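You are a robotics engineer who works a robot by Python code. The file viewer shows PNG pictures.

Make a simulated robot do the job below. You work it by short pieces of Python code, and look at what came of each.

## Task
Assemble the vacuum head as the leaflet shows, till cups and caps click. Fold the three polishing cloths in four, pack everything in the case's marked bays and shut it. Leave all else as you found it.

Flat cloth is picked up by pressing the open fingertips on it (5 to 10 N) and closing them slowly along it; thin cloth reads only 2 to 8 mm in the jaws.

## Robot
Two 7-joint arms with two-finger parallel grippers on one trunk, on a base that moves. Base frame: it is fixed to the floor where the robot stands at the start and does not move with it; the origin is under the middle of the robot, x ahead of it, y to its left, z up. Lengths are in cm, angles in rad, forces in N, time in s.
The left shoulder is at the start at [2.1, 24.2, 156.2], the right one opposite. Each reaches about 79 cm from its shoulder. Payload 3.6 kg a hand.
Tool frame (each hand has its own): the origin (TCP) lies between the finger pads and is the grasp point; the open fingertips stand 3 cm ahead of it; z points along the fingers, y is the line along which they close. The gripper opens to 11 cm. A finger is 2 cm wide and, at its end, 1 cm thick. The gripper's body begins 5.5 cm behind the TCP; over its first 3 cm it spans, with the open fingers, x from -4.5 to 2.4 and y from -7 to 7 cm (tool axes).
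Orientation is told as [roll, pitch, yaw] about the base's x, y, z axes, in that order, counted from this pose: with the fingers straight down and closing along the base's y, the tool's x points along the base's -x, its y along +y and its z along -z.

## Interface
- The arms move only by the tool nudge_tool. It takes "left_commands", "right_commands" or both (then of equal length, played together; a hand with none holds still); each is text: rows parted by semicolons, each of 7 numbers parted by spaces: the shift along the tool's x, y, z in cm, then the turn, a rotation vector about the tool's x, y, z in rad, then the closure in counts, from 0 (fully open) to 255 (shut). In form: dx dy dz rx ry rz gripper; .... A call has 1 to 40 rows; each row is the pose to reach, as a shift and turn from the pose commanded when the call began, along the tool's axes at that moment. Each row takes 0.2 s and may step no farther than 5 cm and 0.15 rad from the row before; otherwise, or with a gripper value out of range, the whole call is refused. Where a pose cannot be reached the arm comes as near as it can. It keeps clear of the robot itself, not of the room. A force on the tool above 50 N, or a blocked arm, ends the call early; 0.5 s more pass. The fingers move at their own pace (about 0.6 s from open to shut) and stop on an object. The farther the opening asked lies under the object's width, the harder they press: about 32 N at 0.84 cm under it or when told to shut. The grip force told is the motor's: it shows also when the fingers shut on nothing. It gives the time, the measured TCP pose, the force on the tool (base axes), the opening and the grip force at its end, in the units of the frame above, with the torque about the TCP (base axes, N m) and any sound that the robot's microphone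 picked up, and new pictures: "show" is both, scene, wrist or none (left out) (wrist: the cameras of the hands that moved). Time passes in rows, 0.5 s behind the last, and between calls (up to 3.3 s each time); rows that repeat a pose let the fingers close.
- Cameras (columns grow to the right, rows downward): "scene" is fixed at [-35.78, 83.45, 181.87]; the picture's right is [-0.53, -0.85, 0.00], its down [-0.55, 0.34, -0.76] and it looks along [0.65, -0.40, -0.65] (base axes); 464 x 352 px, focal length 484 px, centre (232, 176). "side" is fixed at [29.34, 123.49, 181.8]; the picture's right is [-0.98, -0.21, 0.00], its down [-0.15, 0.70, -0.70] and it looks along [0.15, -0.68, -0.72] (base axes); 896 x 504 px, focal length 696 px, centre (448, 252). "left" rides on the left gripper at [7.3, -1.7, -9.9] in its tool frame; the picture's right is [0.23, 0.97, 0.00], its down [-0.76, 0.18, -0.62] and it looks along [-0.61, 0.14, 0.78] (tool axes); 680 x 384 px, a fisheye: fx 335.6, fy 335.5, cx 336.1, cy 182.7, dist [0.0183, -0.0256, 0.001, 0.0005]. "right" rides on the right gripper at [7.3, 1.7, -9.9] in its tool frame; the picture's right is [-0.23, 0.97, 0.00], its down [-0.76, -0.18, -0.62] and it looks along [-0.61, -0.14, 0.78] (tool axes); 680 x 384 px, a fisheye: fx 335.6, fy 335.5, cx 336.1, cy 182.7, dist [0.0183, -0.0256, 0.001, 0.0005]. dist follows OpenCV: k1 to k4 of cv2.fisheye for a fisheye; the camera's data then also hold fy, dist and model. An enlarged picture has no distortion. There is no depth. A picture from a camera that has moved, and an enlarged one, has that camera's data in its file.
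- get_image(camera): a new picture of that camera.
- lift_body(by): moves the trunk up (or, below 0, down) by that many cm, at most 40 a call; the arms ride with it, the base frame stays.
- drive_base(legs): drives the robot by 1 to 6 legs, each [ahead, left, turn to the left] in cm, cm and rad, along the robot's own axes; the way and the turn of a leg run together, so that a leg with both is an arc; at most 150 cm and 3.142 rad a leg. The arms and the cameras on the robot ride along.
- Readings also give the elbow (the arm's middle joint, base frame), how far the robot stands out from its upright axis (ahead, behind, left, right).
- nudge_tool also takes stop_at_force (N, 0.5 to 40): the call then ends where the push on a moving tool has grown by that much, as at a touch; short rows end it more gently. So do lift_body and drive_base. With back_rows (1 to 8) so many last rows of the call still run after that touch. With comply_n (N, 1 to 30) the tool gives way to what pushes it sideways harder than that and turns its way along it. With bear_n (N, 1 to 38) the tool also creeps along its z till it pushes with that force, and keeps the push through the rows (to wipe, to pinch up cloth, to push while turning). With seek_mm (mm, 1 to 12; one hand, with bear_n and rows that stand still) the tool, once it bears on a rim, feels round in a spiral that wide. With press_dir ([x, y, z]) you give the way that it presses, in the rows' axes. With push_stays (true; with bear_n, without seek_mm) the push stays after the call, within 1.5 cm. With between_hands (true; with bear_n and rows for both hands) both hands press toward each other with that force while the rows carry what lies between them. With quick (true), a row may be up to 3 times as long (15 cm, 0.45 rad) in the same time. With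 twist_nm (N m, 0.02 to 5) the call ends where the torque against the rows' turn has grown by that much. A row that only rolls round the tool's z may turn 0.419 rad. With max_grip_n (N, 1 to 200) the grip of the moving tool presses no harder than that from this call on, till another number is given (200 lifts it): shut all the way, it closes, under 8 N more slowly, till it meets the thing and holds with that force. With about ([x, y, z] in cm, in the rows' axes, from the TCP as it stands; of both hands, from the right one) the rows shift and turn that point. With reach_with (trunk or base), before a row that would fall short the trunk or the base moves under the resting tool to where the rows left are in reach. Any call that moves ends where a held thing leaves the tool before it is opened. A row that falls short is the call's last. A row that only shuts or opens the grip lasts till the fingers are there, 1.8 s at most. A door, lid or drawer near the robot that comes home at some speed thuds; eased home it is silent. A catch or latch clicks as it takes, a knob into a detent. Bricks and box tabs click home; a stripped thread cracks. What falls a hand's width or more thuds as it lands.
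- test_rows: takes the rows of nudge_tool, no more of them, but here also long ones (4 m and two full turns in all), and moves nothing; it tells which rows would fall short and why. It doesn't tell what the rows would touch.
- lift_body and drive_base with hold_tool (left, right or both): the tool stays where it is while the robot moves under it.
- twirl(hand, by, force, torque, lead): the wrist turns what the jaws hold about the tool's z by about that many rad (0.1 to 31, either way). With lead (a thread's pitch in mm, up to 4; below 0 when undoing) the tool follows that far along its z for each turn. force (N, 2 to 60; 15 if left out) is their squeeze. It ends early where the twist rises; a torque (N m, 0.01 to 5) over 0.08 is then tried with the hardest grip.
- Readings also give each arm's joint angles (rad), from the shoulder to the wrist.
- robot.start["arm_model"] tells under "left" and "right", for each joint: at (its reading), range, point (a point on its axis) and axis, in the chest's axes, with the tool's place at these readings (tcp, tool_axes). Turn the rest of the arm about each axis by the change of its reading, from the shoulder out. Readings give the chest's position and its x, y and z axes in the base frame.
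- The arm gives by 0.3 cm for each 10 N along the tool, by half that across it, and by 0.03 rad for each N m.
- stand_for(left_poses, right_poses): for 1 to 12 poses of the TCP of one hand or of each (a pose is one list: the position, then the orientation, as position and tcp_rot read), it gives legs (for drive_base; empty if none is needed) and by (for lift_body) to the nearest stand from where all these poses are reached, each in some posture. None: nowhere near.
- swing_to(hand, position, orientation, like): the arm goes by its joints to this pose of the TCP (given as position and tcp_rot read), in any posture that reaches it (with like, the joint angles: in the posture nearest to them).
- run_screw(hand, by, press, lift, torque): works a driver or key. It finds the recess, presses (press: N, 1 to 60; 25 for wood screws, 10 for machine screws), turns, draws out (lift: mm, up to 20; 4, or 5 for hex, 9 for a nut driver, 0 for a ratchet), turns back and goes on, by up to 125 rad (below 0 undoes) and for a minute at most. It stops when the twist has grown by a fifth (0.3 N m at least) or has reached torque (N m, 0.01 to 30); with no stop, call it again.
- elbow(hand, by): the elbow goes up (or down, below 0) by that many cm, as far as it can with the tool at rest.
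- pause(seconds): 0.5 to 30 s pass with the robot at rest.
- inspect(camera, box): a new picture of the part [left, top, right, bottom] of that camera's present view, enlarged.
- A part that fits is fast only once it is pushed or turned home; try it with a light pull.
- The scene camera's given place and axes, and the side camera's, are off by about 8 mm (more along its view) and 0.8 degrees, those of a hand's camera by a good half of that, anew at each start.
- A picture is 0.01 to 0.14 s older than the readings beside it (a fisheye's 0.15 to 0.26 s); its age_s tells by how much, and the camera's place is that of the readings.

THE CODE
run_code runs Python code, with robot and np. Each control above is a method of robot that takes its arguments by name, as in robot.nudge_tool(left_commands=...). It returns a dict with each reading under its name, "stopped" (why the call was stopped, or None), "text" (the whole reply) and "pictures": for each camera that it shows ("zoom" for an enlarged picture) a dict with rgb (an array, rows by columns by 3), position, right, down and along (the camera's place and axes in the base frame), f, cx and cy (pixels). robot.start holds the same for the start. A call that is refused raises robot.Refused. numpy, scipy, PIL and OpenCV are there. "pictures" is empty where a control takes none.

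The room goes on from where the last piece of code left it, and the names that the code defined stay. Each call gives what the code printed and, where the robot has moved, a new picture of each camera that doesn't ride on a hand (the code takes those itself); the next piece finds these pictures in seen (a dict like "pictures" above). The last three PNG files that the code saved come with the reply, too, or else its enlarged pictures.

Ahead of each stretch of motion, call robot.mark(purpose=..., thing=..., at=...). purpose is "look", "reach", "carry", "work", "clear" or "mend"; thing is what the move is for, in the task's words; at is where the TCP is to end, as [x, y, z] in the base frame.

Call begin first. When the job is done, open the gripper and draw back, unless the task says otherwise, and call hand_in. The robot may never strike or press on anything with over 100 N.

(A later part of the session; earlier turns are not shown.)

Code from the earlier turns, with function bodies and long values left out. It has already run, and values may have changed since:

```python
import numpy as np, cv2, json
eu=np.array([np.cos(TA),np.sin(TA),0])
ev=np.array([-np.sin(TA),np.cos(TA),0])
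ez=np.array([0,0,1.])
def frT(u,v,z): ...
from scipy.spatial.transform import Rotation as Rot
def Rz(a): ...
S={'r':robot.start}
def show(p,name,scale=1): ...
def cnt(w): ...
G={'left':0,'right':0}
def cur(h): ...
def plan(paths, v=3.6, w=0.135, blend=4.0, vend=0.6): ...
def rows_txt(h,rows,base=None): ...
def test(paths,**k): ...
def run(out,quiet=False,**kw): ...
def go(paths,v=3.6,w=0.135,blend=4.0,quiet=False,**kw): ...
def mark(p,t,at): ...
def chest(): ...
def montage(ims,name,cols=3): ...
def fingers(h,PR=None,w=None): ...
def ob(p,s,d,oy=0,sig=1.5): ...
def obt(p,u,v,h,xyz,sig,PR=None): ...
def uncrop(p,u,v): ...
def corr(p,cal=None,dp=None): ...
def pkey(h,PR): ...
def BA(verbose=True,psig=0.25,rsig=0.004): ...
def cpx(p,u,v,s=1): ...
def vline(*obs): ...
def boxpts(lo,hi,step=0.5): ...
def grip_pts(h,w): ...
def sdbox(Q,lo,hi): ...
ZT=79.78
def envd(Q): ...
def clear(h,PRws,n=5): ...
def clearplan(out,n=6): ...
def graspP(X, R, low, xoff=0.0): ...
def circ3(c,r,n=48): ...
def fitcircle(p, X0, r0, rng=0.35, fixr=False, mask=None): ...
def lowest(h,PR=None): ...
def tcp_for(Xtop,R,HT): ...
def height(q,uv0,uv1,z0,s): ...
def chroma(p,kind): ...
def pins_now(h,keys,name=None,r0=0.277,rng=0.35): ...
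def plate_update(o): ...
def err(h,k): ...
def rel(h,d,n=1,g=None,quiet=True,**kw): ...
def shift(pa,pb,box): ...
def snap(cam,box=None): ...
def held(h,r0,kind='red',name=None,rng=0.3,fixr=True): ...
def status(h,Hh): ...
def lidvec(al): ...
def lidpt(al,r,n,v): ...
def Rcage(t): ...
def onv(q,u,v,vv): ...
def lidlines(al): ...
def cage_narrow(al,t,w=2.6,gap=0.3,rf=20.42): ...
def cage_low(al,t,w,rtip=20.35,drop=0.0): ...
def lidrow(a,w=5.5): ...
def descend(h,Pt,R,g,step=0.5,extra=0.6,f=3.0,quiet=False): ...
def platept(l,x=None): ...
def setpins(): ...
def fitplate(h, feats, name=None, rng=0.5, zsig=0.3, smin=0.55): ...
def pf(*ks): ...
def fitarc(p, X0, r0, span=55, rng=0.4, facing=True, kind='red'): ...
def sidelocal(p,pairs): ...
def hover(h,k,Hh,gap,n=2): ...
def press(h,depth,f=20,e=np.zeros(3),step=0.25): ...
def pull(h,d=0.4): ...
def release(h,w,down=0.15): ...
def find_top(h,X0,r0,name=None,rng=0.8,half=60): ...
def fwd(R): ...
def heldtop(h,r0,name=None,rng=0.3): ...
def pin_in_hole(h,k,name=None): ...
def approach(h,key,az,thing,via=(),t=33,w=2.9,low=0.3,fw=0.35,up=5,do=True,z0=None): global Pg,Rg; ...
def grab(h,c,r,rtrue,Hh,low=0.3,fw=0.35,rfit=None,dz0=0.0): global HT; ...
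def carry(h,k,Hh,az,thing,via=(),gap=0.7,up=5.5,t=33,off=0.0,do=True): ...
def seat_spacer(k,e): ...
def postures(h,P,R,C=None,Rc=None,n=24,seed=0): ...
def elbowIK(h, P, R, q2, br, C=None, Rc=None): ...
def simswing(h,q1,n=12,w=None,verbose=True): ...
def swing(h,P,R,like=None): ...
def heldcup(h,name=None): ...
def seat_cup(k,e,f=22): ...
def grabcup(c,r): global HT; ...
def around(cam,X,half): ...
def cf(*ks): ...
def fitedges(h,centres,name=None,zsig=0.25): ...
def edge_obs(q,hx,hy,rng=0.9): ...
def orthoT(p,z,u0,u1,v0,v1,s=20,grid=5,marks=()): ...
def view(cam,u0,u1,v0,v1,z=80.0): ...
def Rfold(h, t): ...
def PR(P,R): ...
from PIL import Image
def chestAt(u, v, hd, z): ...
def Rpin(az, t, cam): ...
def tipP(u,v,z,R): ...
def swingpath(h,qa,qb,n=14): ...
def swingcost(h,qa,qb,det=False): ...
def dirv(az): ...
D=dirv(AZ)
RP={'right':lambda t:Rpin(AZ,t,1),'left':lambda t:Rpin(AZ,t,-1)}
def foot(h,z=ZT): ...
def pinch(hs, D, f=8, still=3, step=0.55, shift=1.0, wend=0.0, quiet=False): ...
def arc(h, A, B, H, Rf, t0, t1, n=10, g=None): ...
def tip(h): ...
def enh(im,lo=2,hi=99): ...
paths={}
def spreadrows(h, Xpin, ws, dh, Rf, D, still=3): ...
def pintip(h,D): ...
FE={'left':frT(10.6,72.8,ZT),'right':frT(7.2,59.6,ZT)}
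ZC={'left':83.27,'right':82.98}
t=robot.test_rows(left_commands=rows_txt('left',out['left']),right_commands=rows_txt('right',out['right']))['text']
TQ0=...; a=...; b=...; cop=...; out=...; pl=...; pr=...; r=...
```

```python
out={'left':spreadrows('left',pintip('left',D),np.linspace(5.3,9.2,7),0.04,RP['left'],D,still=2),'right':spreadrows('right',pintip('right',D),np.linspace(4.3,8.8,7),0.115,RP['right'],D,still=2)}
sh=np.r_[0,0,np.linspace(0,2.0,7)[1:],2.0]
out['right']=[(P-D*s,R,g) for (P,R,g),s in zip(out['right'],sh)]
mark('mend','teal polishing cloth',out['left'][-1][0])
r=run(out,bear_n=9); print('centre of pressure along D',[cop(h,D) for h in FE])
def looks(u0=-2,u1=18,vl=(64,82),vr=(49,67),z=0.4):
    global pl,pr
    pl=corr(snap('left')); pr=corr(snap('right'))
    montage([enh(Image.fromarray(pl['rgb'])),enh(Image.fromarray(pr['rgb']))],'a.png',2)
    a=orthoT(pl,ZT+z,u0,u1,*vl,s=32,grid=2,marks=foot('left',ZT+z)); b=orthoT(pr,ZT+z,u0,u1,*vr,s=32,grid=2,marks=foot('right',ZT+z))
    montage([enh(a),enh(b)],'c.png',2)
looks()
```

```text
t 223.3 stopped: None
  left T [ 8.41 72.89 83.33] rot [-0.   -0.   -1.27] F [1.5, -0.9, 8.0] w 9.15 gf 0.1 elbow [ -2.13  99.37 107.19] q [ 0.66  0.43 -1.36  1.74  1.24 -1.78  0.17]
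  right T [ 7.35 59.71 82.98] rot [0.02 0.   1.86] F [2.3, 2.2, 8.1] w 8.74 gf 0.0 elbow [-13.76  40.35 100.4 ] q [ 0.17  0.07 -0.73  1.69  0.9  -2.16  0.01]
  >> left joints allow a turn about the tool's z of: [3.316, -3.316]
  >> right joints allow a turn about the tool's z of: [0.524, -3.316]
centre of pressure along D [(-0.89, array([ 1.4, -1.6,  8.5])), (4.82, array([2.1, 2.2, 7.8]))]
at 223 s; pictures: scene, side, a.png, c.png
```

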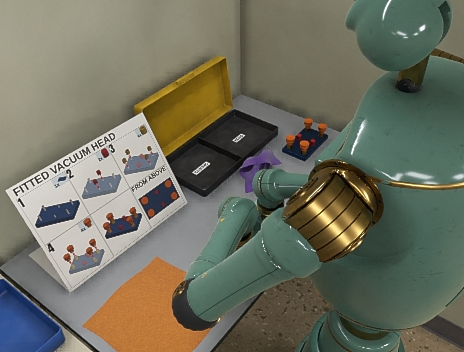

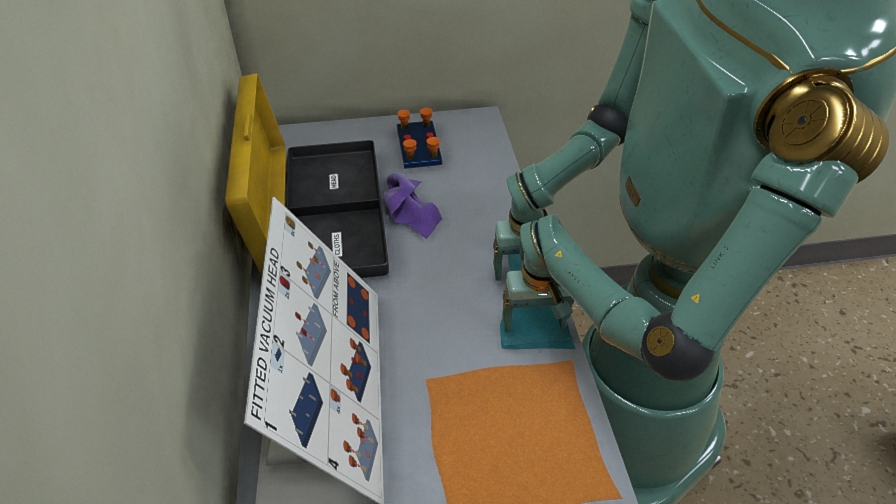

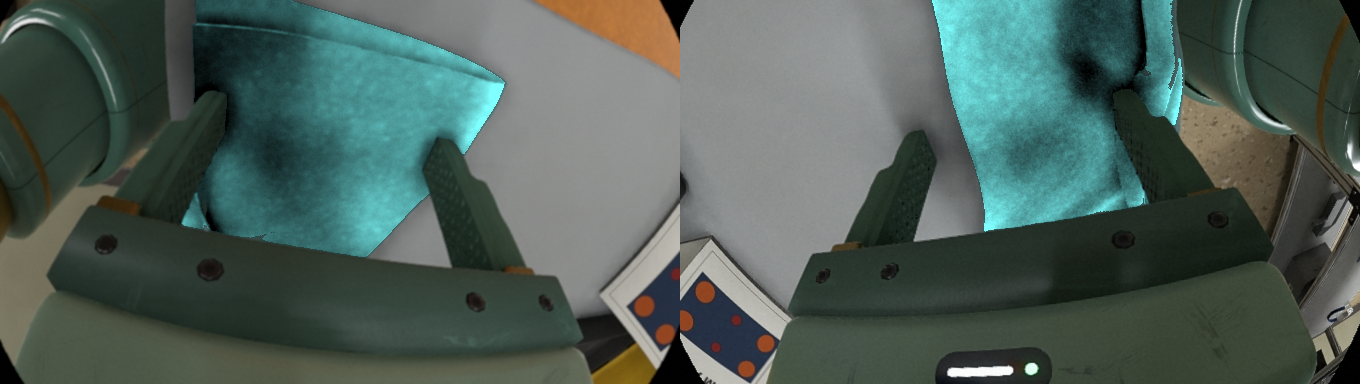

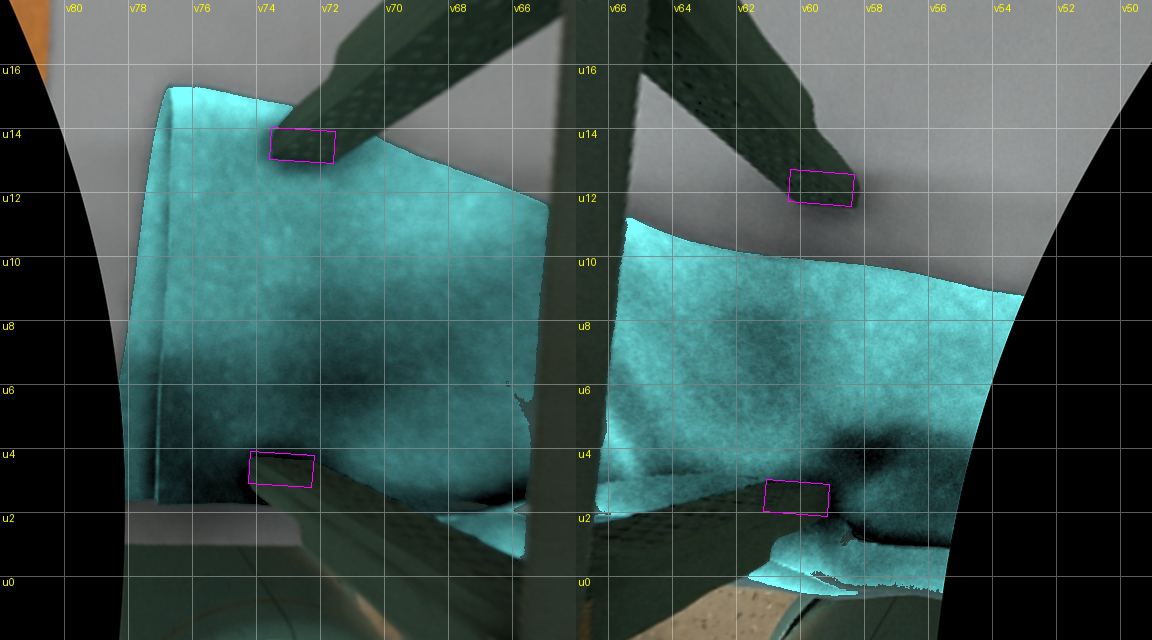

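```python
P,R=cur('right'); d=frT(5.0,-0.6,0)-frT(0,0,0)
out={'right':[(P,R,G['right'])]+[(P+d*s,R,G['right']) for s in (0.1,0.27,0.45,0.63,0.8,0.93,1.0)]}
mark('mend','teal polishing cloth',P+d)
r=run(out,bear_n=5); print(cop('right',D))
looks()
```

```text
t 225.3 stopped: None
  right T [12.22 59.05 82.91] rot [0.02 0.   1.87] F [-1.0, -0.7, 4.3] w 8.81 gf 0.9 elbow [ -9.92  40.88 101.31] q [ 0.29  0.05 -0.69  1.54  0.92 -2.11 -0.07]
  >> right joints allow a turn about the tool's z of: [0.698, -3.142]
(3.83, array([-1.2, -0.7,  4. ]))
at 225 s; pictures: scene, side, a.png, c.png
```

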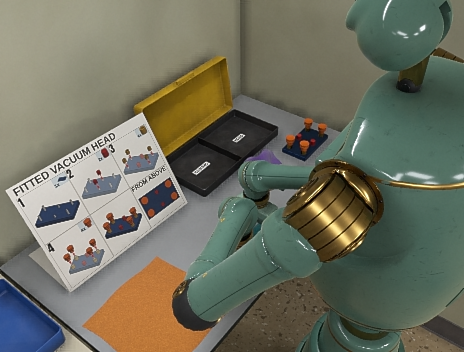

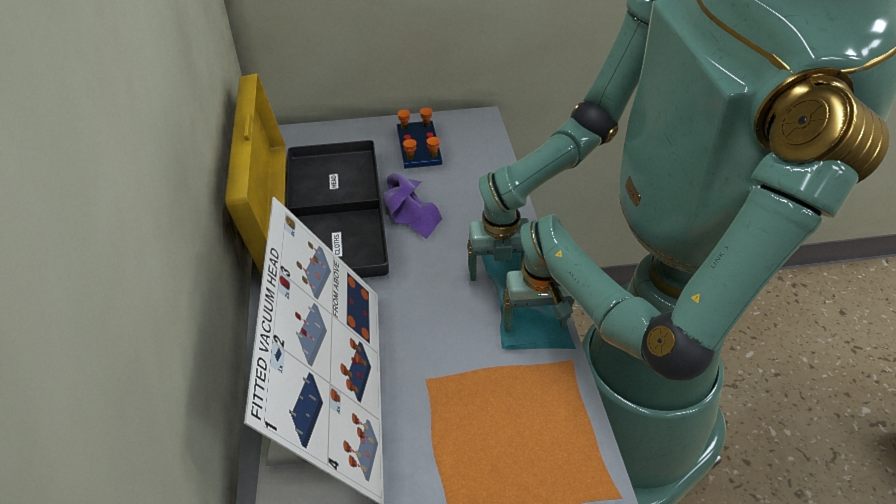

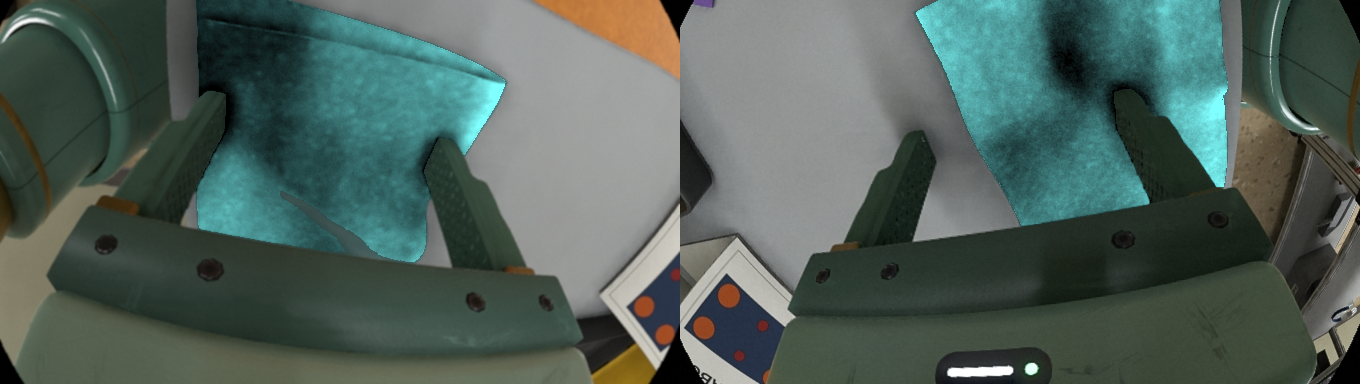

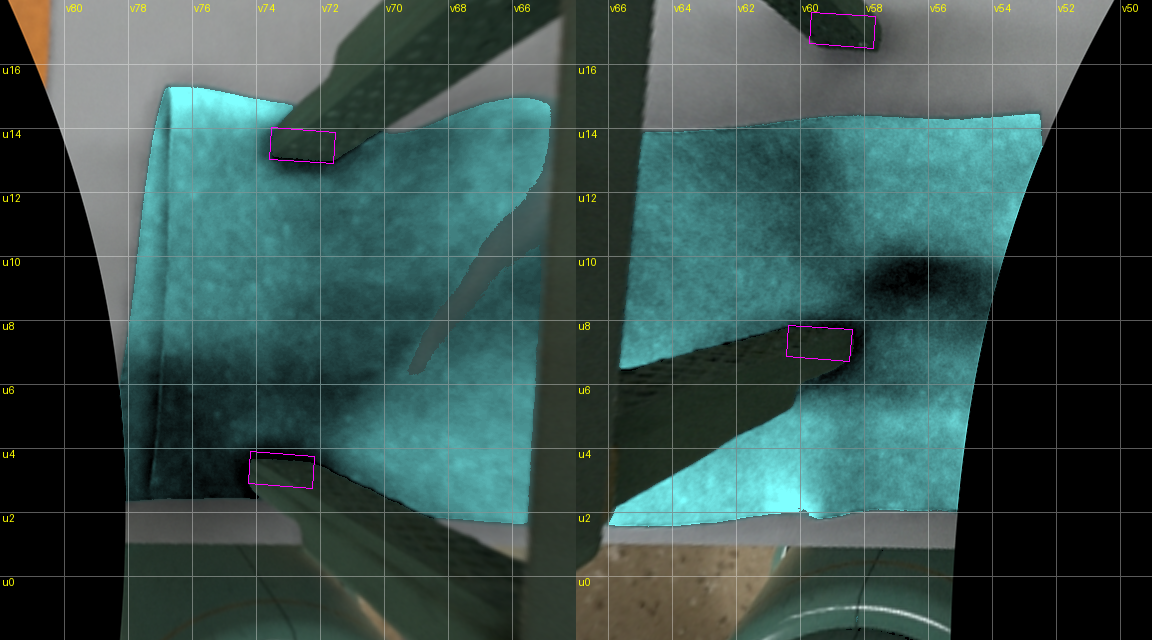

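```python
P,R=cur('right'); d=-1.4*ev+0.2*eu
mark('mend','teal polishing cloth',P+d)
r=run({'right':[(P+d*s,R,G['right']) for s in (0.2,0.6,1.0)]},True,bear_n=5)
Pl,Rl=cur('left'); Pr,Rr=cur('right')
R2=Rpin(90,0,1)
paths={'left':[(Pl+2.5*ez,Rl,None),(frT(8.4,66,91),Rpin(135,0,-1) if False else Rz(np.radians(45))@Rl,cnt(6)),(frT(8.2,55.5,90.5),R2,cnt(3.7))],
       'right':[(Pr+2.5*ez,Rr,None),(frT(13,48,92),Rr,cnt(6)),(frT(15,36,96),RP['right'](5),cnt(3.7))]}
print(np.degrees(Rot.from_matrix(R2@Rl.T).as_rotvec()))
r=test(paths,blend=2); out=plan(paths,blend=2); clearplan(out,2)
if 'every row' in r['text']:
    mark('reach','teal polishing cloth',paths['left'][-1][0]); run(out)
    pl=corr(snap('left')); pr=corr(snap('right')); show(pl,'a.png',1.5); show(pr,'b.png',1.5)
    enh(orthoT(pl,ZT+0.3,-1,19,47,82,s=32,grid=2,marks=foot('left',ZT+.3))).save('c.png')
```

```text
[ 0.28  0.15 93.74]
15 rows: every row is in reach
  clearance: [('finger', 'table', 2.38), ('body', 'table', 10.88)]
  clearance: [('finger', 'table', 1.9), ('finger', 'purple', 5.7)]
t 229.8 stopped: None
  left T [ 8.14 55.66 90.08] rot [0.01 0.01 0.37] F [0.1, 0.6, -0.2] w 3.81 gf 0.0 elbow [  0.47  83.41 107.69] q [ 0.73 -0.09 -1.32  1.46  1.37 -2.11  2.08]
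  right T [15.07 35.99 95.97] rot [-0.09  0.    1.88] F [-0.1, -0.2, -0.2] w 3.84 gf 0.0 elbow [-11.23  23.18 106.51] q [ 0.27  0.62 -0.33  2.03  1.54 -2.38 -0.07]
  >> left joints allow a turn about the tool's z of: [5.061, -0.873]
  >> right joints allow a turn about the tool's z of: [2.967, -2.793]
at 230 s; pictures: scene, side, a.png, b.png, c.png
```

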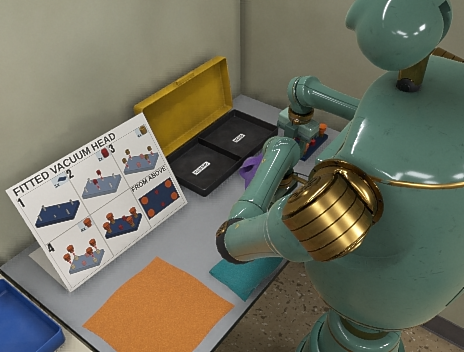

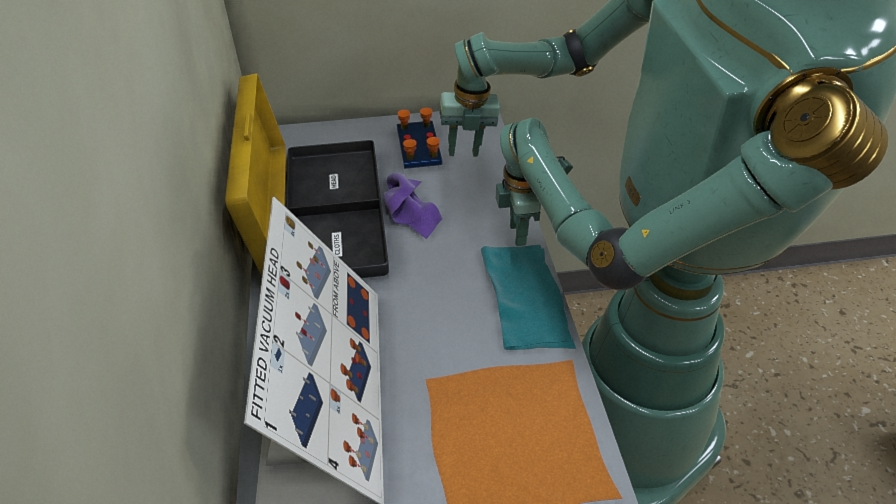

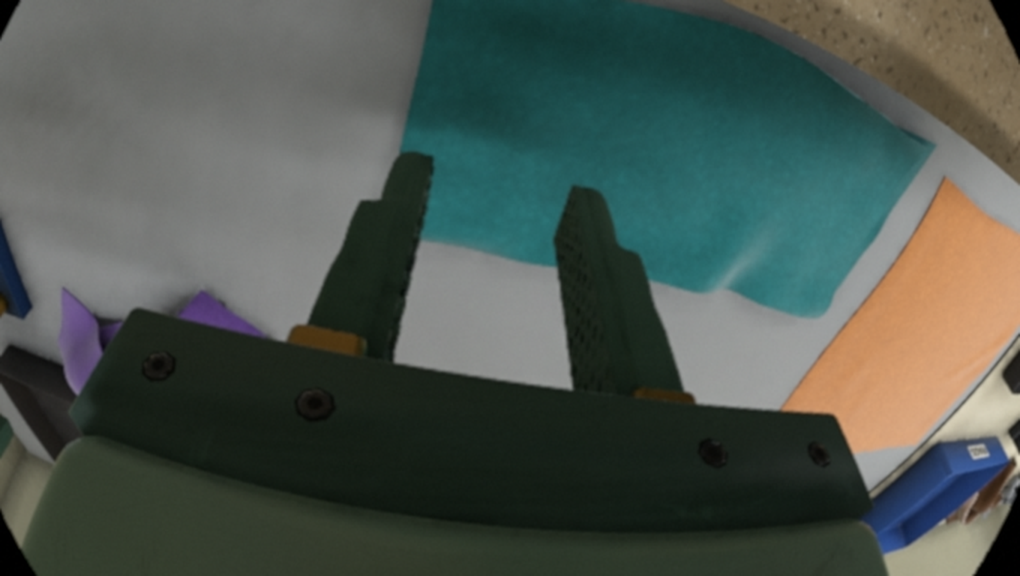

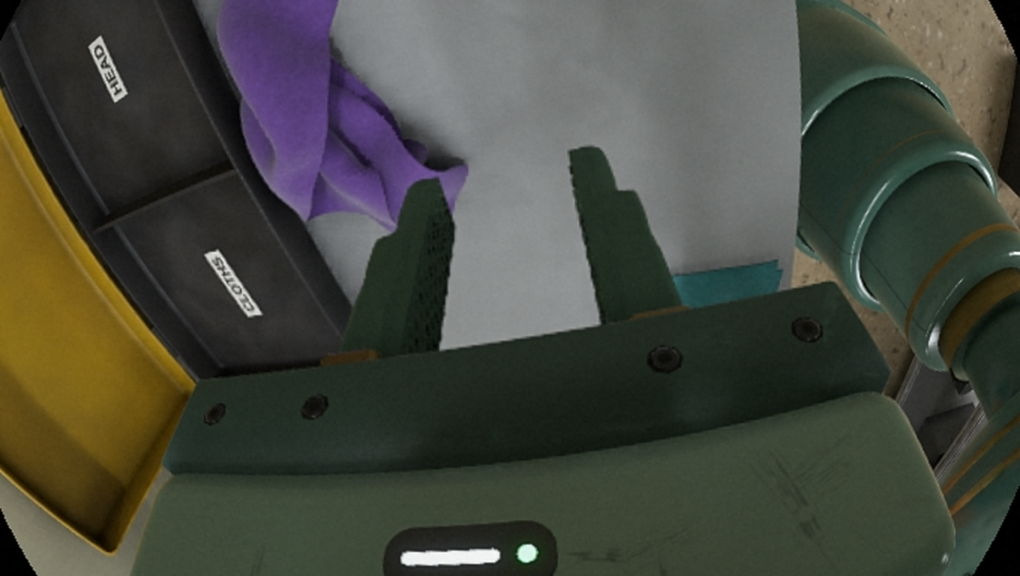

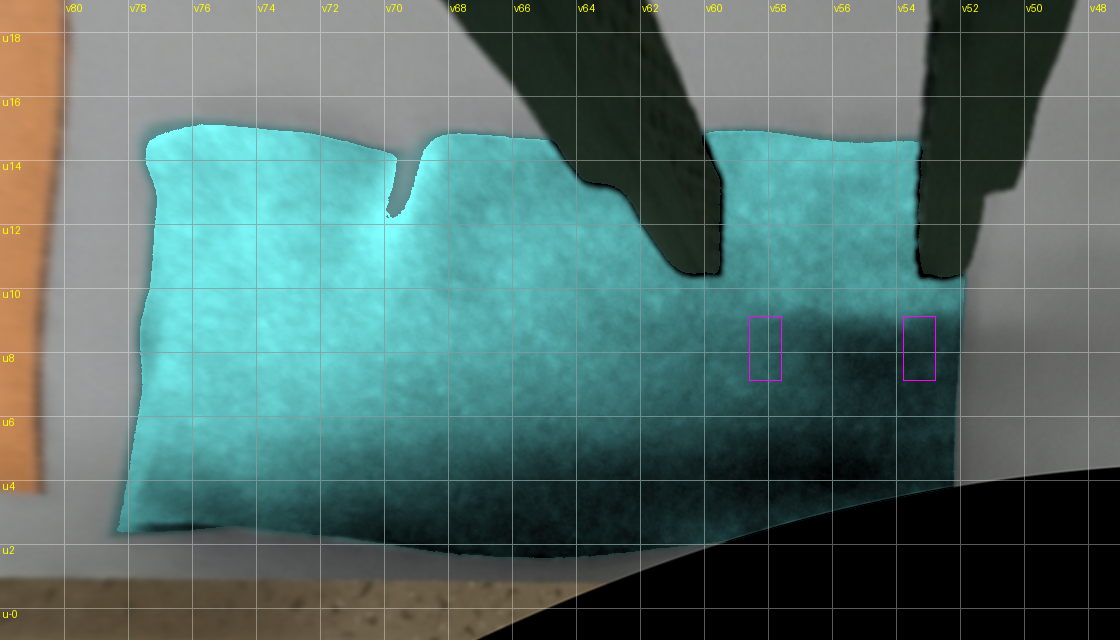

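```python
p3=view('side',0,17,50,80); enh(orthoT(p3,ZT+0.3,-1,18,49,82,s=36,grid=2)).save('a.png')
a=snap('left',[200,0,360,170]); b=snap('right',[430,140,550,220])
enh(Image.fromarray(a['rgb'])).save('b.png'); enh(Image.fromarray(b['rgb'])).save('c.png')
```

```text
at 230 s; pictures: a.png, b.png, c.png
```

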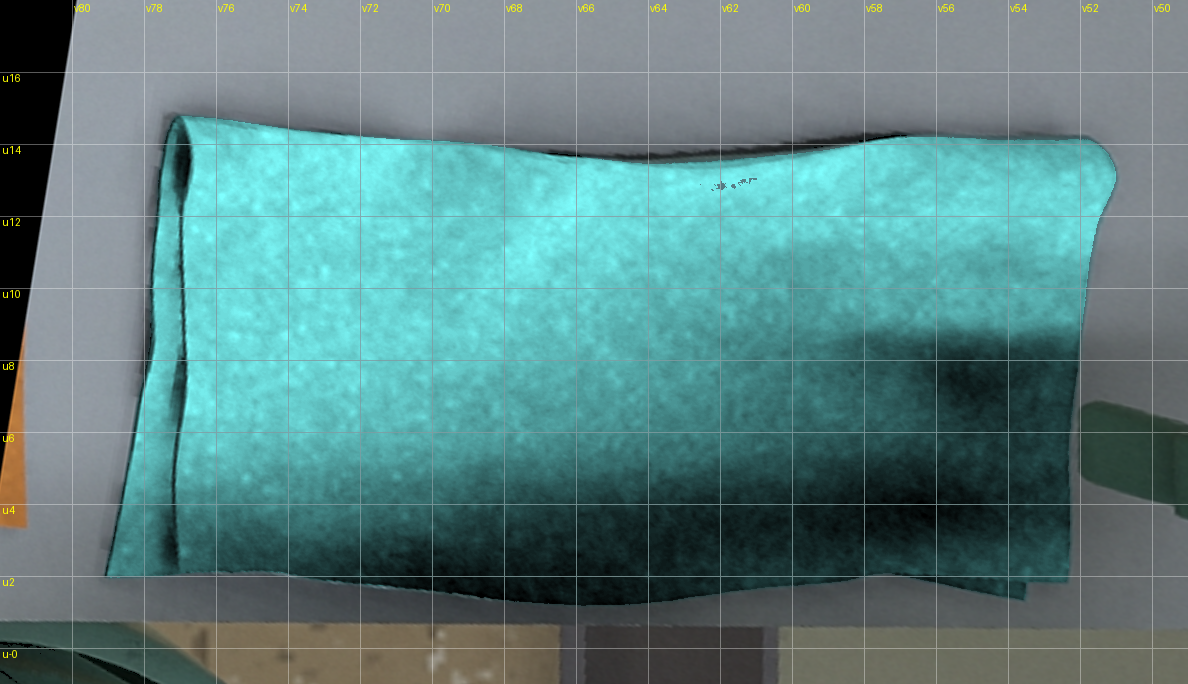

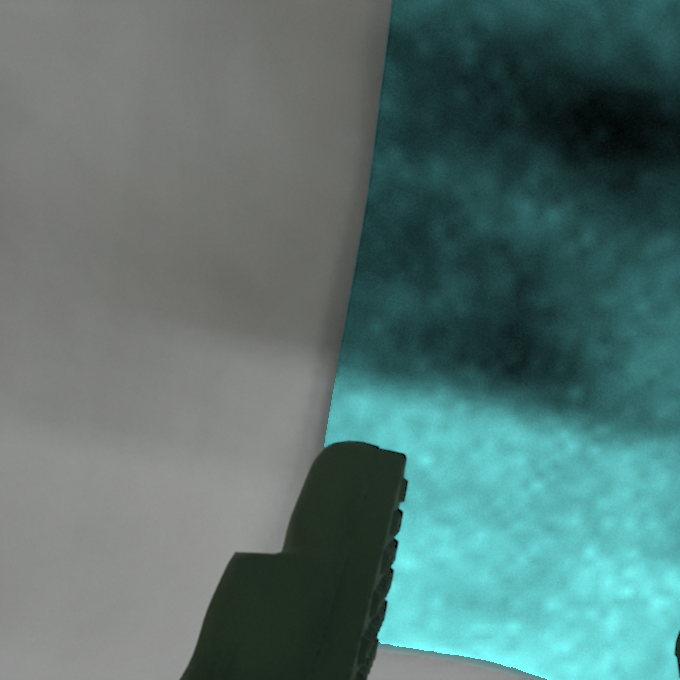

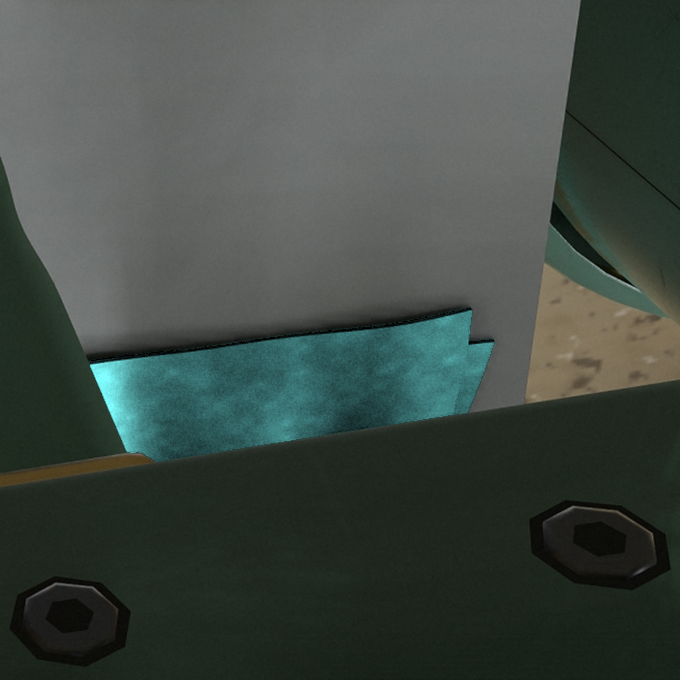

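```python
def sweeprows(h,Xin,w0,dh,Rf,D,still=3,step=0.55,wl=0.5):
    # Xin: inner tip point of the leading finger, which stays on the cloth; the trailing finger rides dh lower and sweeps toward it
    def pose_(w):
        R=Rf(-np.degrees(np.arctan(dh/(max(w,1.8)+0.5)))); y=R[:,1]*np.sign(R[:,1]@D); return Xin-y*w/2-3*R[:,2],R
    n=int(np.ceil((w0-1.2)/step)); ws=list(np.linspace(w0,1.2,n+1))+[wl]
    rows=[(*pose_(w0),G[h])]*still
    for i in range(1,len(ws)): rows.append((*pose_(ws[i]),cnt(ws[i-1]) if i>1 else G[h]))
    rows+=[(*pose_(wl),255)]*2
    return rows
def leadtip(h,D):
    P,R=cur(h); y=R[:,1]*np.sign(R[:,1]@D); return P+3*R[:,2]+y*S['r'][h+'_grip_width']/2
AZ2=89; D2=dirv(AZ2); Rf2=lambda t:Rpin(AZ2,t,1)
Xin=frT(7.9,55.3,80.3+0.45)
P0,R0p,_=sweeprows('left',Xin,3.8,0.22,Rf2,D2)[0]
paths={'left':[(P0+2.5*ez,R0p,None),(P0,None,None)]}
r=test(paths,v=2.2,blend=2)
if 'every row' in r['text']:
    mark('reach','teal polishing cloth',P0); r=go(paths,v=2.2,blend=2); TQ0['left']=(np.array(r['left_torque']),np.array(r['left_ft_force']))
    a=snap('left',[240,30,440,170])
    r=run({'left':sweeprows('left',Xin+ez*(leadtip('left',D2)[2]-Xin[2]),3.8,0.22,Rf2,D2)},bear_n=8)
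    pl=corr(snap('left')); b=snap('left',[240,30,440,170])
    montage([enh(Image.fromarray(a['rgb'])),enh(Image.fromarray(b['rgb']))],'a.png',2); enh(Image.fromarray(pl['rgb']).resize((1020,576),Image.LANCZOS)).save('b.png')
    p3=view('side',0,17,50,80); show(p3,'c.png')
```

```text
5 rows: every row is in reach
t 231.3 stopped: None
  left T [ 7.86 53.21 83.66] rot [0.05 0.   0.35] F [0.2, 0.5, -0.2] w 3.81 gf 0.1 elbow [ -1.27  79.28 107.6 ] q [ 0.69 -0.22 -1.4   1.13  1.16 -1.86  1.88]
  >> left joints allow a turn about the tool's z of: [4.887, -0.524]
t 238.4 stopped: None
  left T [ 7.89 54.67 83.25] rot [ 0.09 -0.    0.35] F [1.2, -0.7, 7.7] w 0.51 gf 8.1 elbow [ -1.33  79.93 107.29] q [ 0.69 -0.2  -1.4   1.14  1.17 -1.9   1.89]
  >> left joints allow a turn about the tool's z of: [4.887, -0.873]
at 238 s; pictures: scene, side, a.png, b.png, c.png
```

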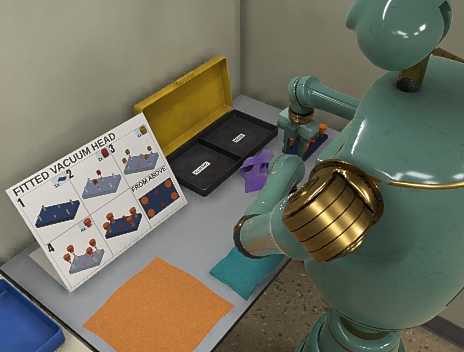

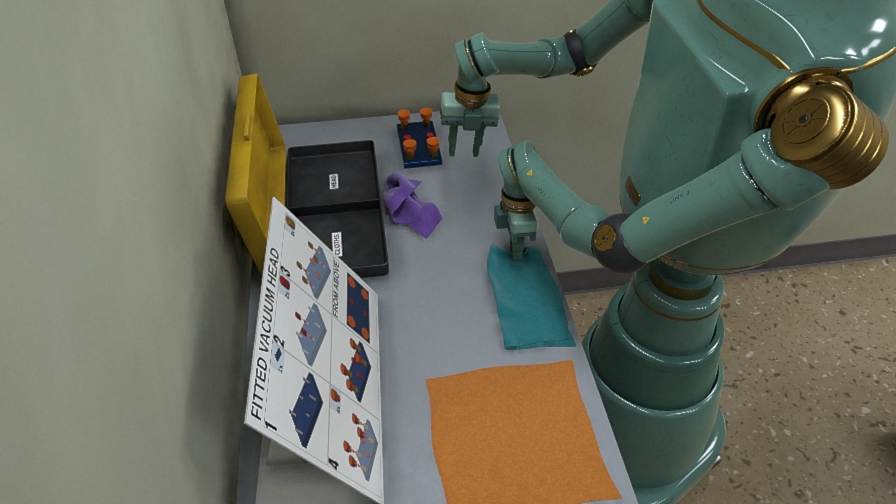

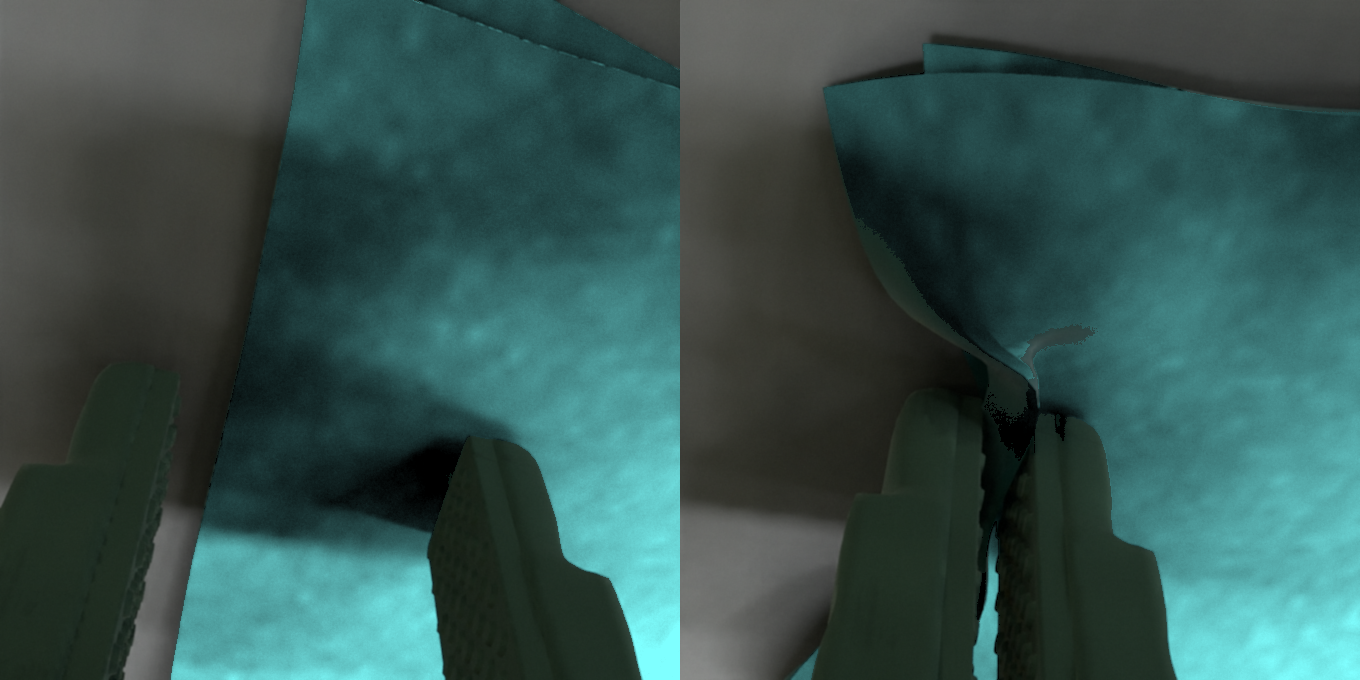

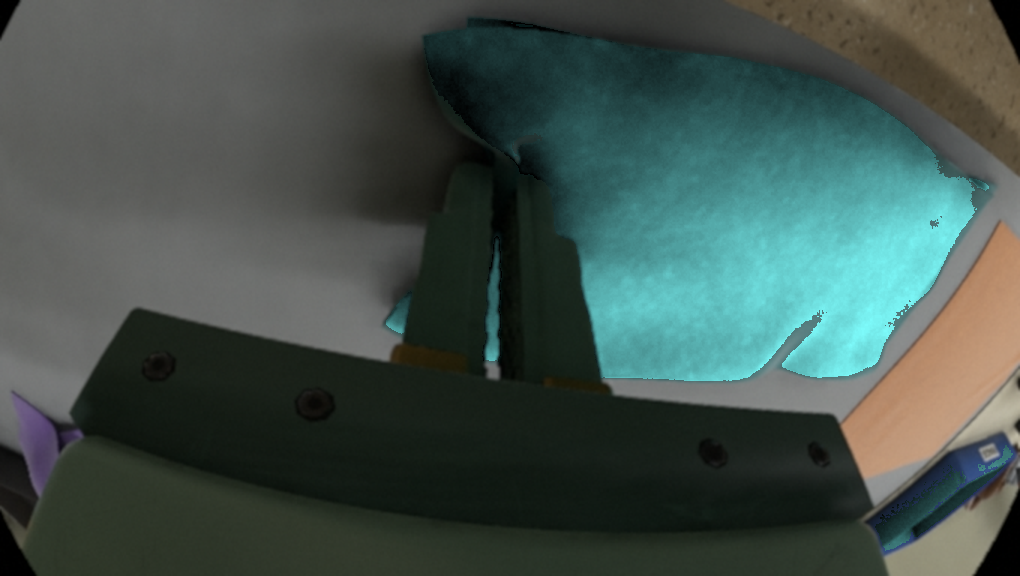

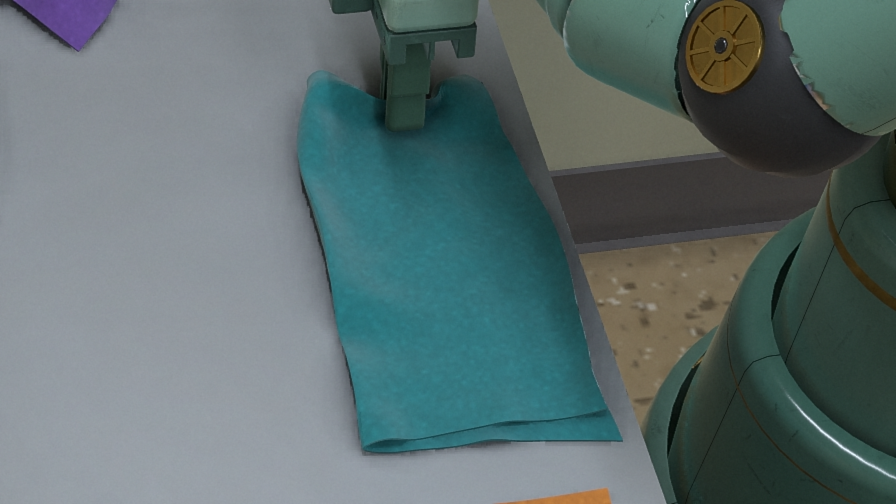

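```python
def gain(p,k=2.2,g=0.8):
    a=p['rgb'].astype(float)/255; return Image.fromarray((np.clip(a*k,0,1)**g*255).astype(np.uint8))
a=snap('left',[300,70,370,150]); b=around('scene',frT(8,55,81),22); c=snap('right',[380,130,540,230])
gain(a,3.5).save('a.png'); gain(b,1.3).save('b.png'); gain(c,1.5).save('c.png')
```

```text
at 238 s; pictures: a.png, b.png, c.png
```

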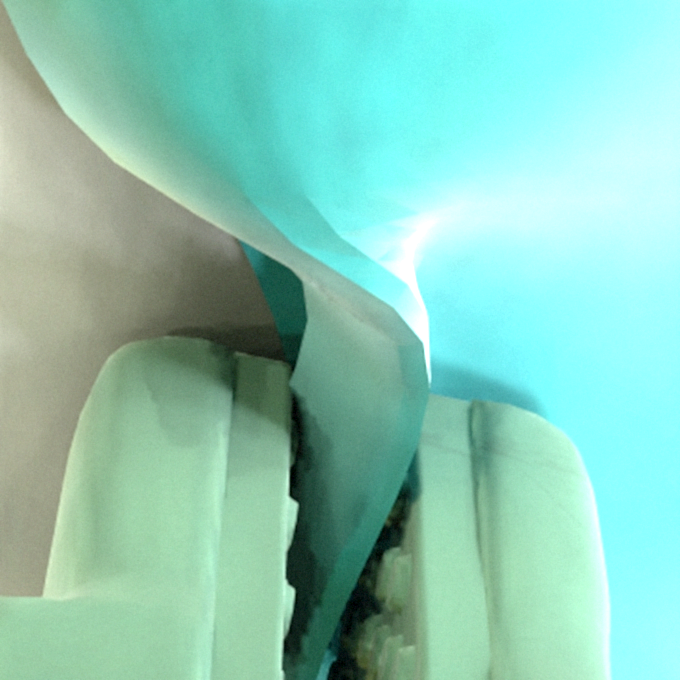

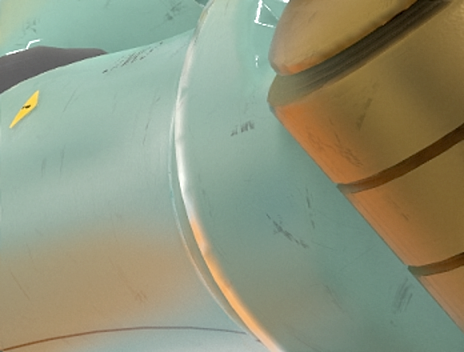

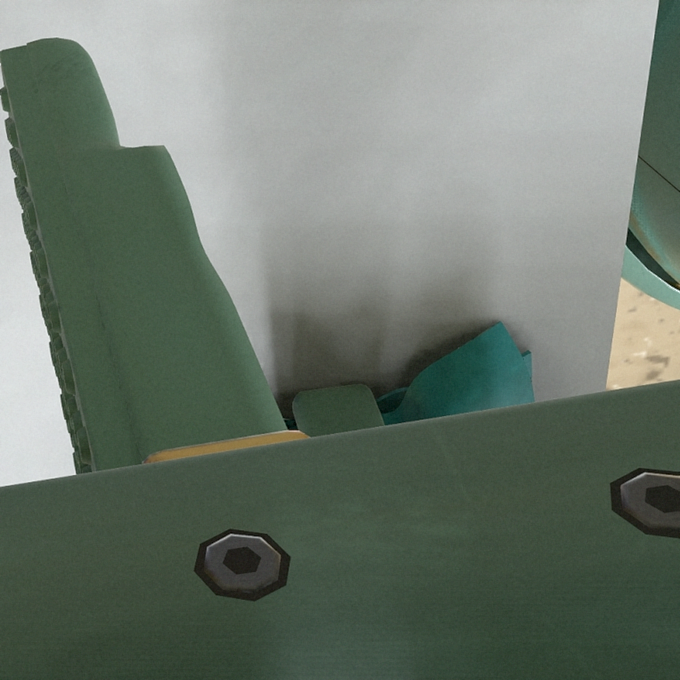

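```python
A=tip('left'); B=A+D2*19.2; B[2]=A[2]+2.2
paths={'left':arc('left',A,B,7.8,Rf2,-5,45,n=12)}
r=test(paths,v=2.4,blend=0); out=plan(paths,v=2.4,blend=0); clearplan(out,2)
def look1(h='left',u=(-1,19),v=(56,84),z=0.6,side=True):
    p=corr(snap(h)); gain(p,1.5).resize((1020,576),Image.LANCZOS).save('a.png')
    if side:
        p3=view('side',*u,*v); gain(p3,1.2).save('b.png')
    return p
if 'every row' in r['text']:
    mark('work','teal polishing cloth',paths['left'][-1][0]); run(out); pl=look1()
```

```text
14 rows: every row is in reach
  clearance: [('finger', 'table', 1.67), ('body', 'table', 4.8)]
t 241.6 stopped: None
  left T [ 8.21 76.37 84.33] rot [-0.78  0.    0.36] F [0.4, 0.5, -0.3] w 0.24 gf 32.4 elbow [-12.74 107.38 106.77] q [ 0.25  0.7  -0.85  1.73  1.61 -1.04  0.69]
  >> left joints allow a turn about the tool's z of: [3.665, -2.269]
at 242 s; pictures: scene, side, a.png, b.png
```

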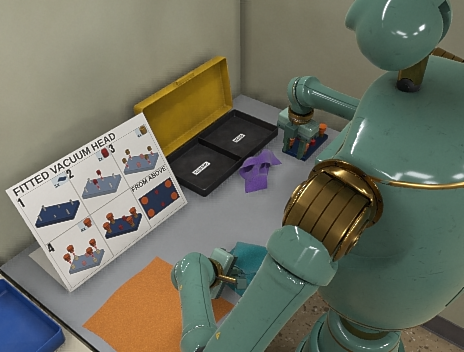

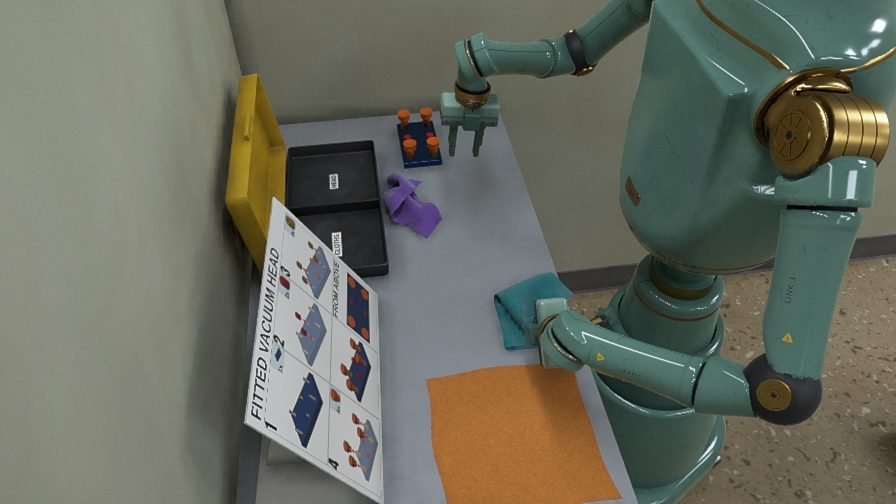

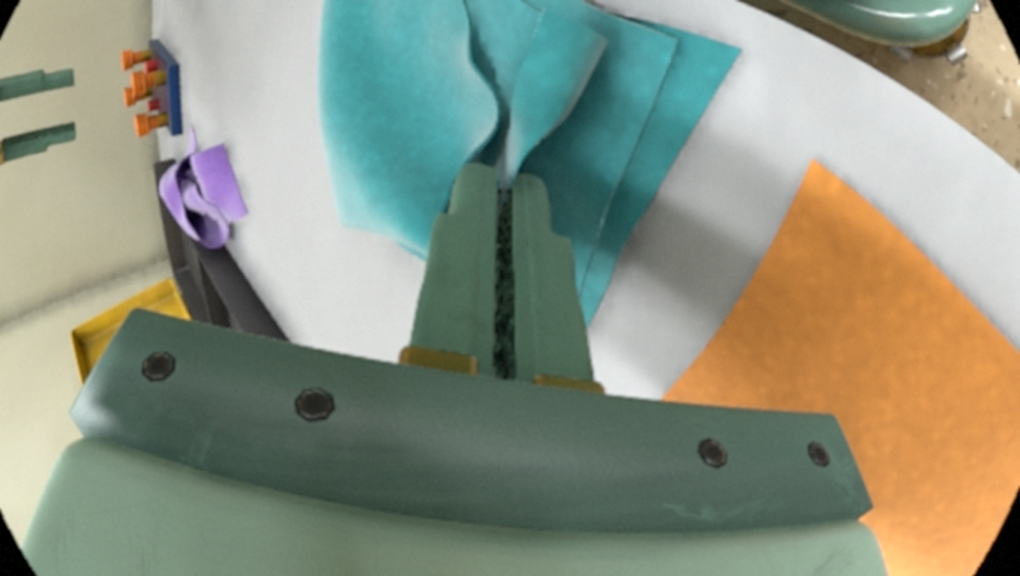

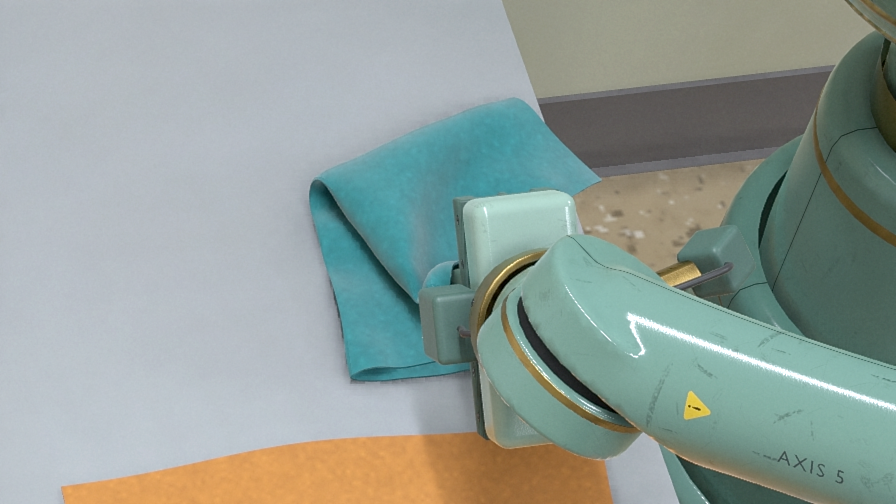

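```python
a=snap('left',[190,0,470,160]); gain(a,1.6).save('a.png')
b=view('scene',-4,16,58,82); gain(b,1.3).save('b.png')
p3=view('side',-5,17,56,82); enh(orthoT(p3,ZT+0.8,-6,18,56,82,s=36,grid=2,marks=foot('left',ZT+.8))).save('c.png')
```

```text
at 242 s; pictures: a.png, b.png, c.png
```

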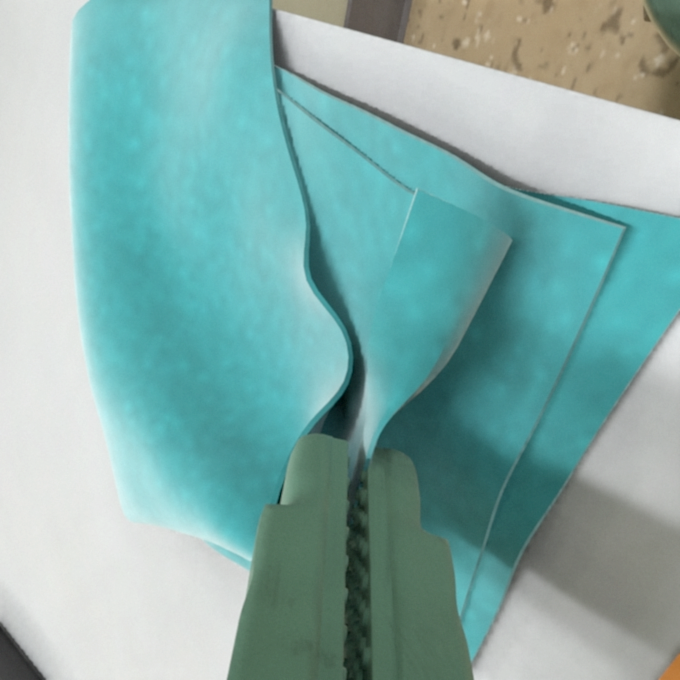

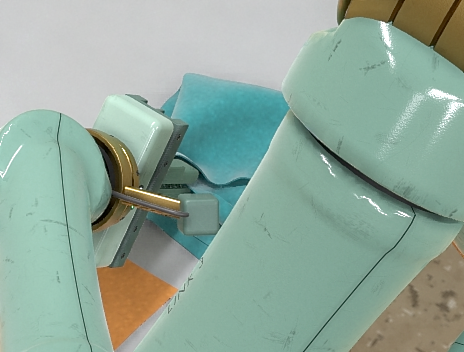

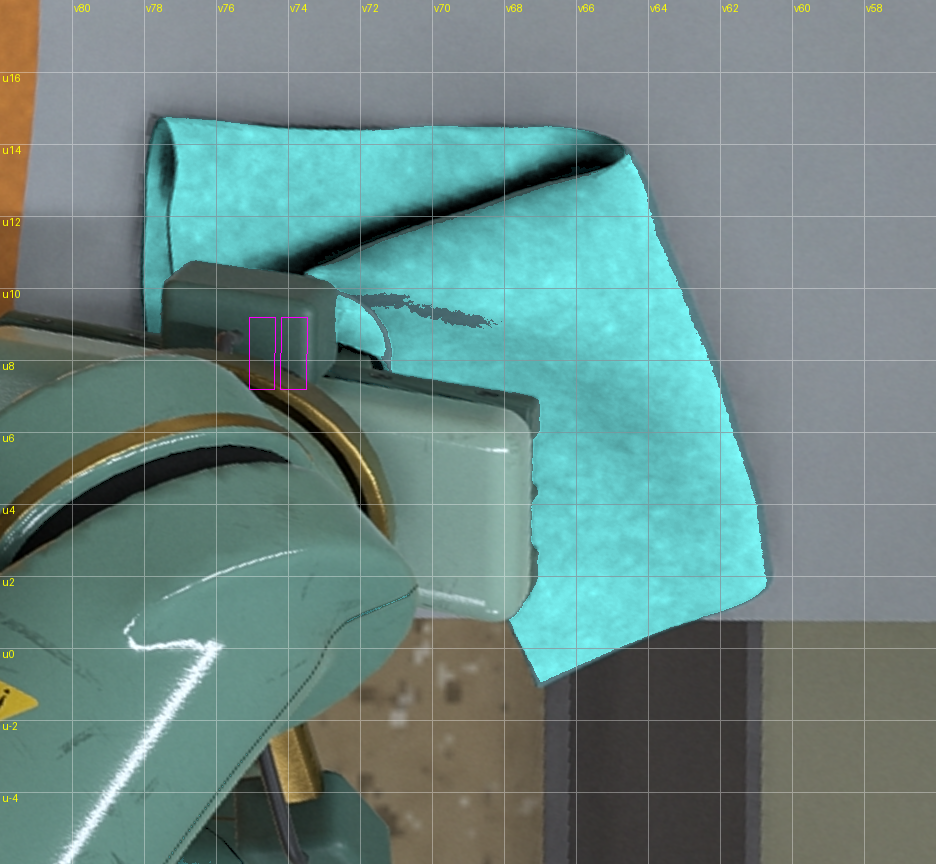

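```python
A1=tip('left'); B1=A-0.3*D2+0.2*eu; B1[2]=A[2]+1.0
paths={'left':arc('left',A1,B1,8.3,Rf2,45,-8,n=12)}
r=test(paths,v=2.2,blend=0); out=plan(paths,v=2.2,blend=0); clearplan(out,2)
if 'every row' in r['text']:
    mark('mend','teal polishing cloth',paths['left'][-1][0]); run(out); pl=look1(u=(-3,19),v=(48,82))
    enh(orthoT(pl,ZT+0.4,-3,19,47,82,s=32,grid=2,marks=foot('left',ZT+.3))).save('c.png')
```

```text
16 rows: every row is in reach
  clearance: [('finger', 'table', 1.34), ('body', 'table', 5.91)]
t 245.2 stopped: None
  left T [ 8.01 54.22 84.37] rot [ 0.13 -0.01  0.35] F [0.0, 0.7, -0.4] w 0.24 gf 31.6 elbow [ -0.42  79.05 108.31] q [ 0.74 -0.23 -1.44  1.12  1.25 -1.95  1.96]
  >> left joints allow a turn about the tool's z of: [4.887, -0.873]
at 245 s; pictures: scene, side, a.png, b.png, c.png
```

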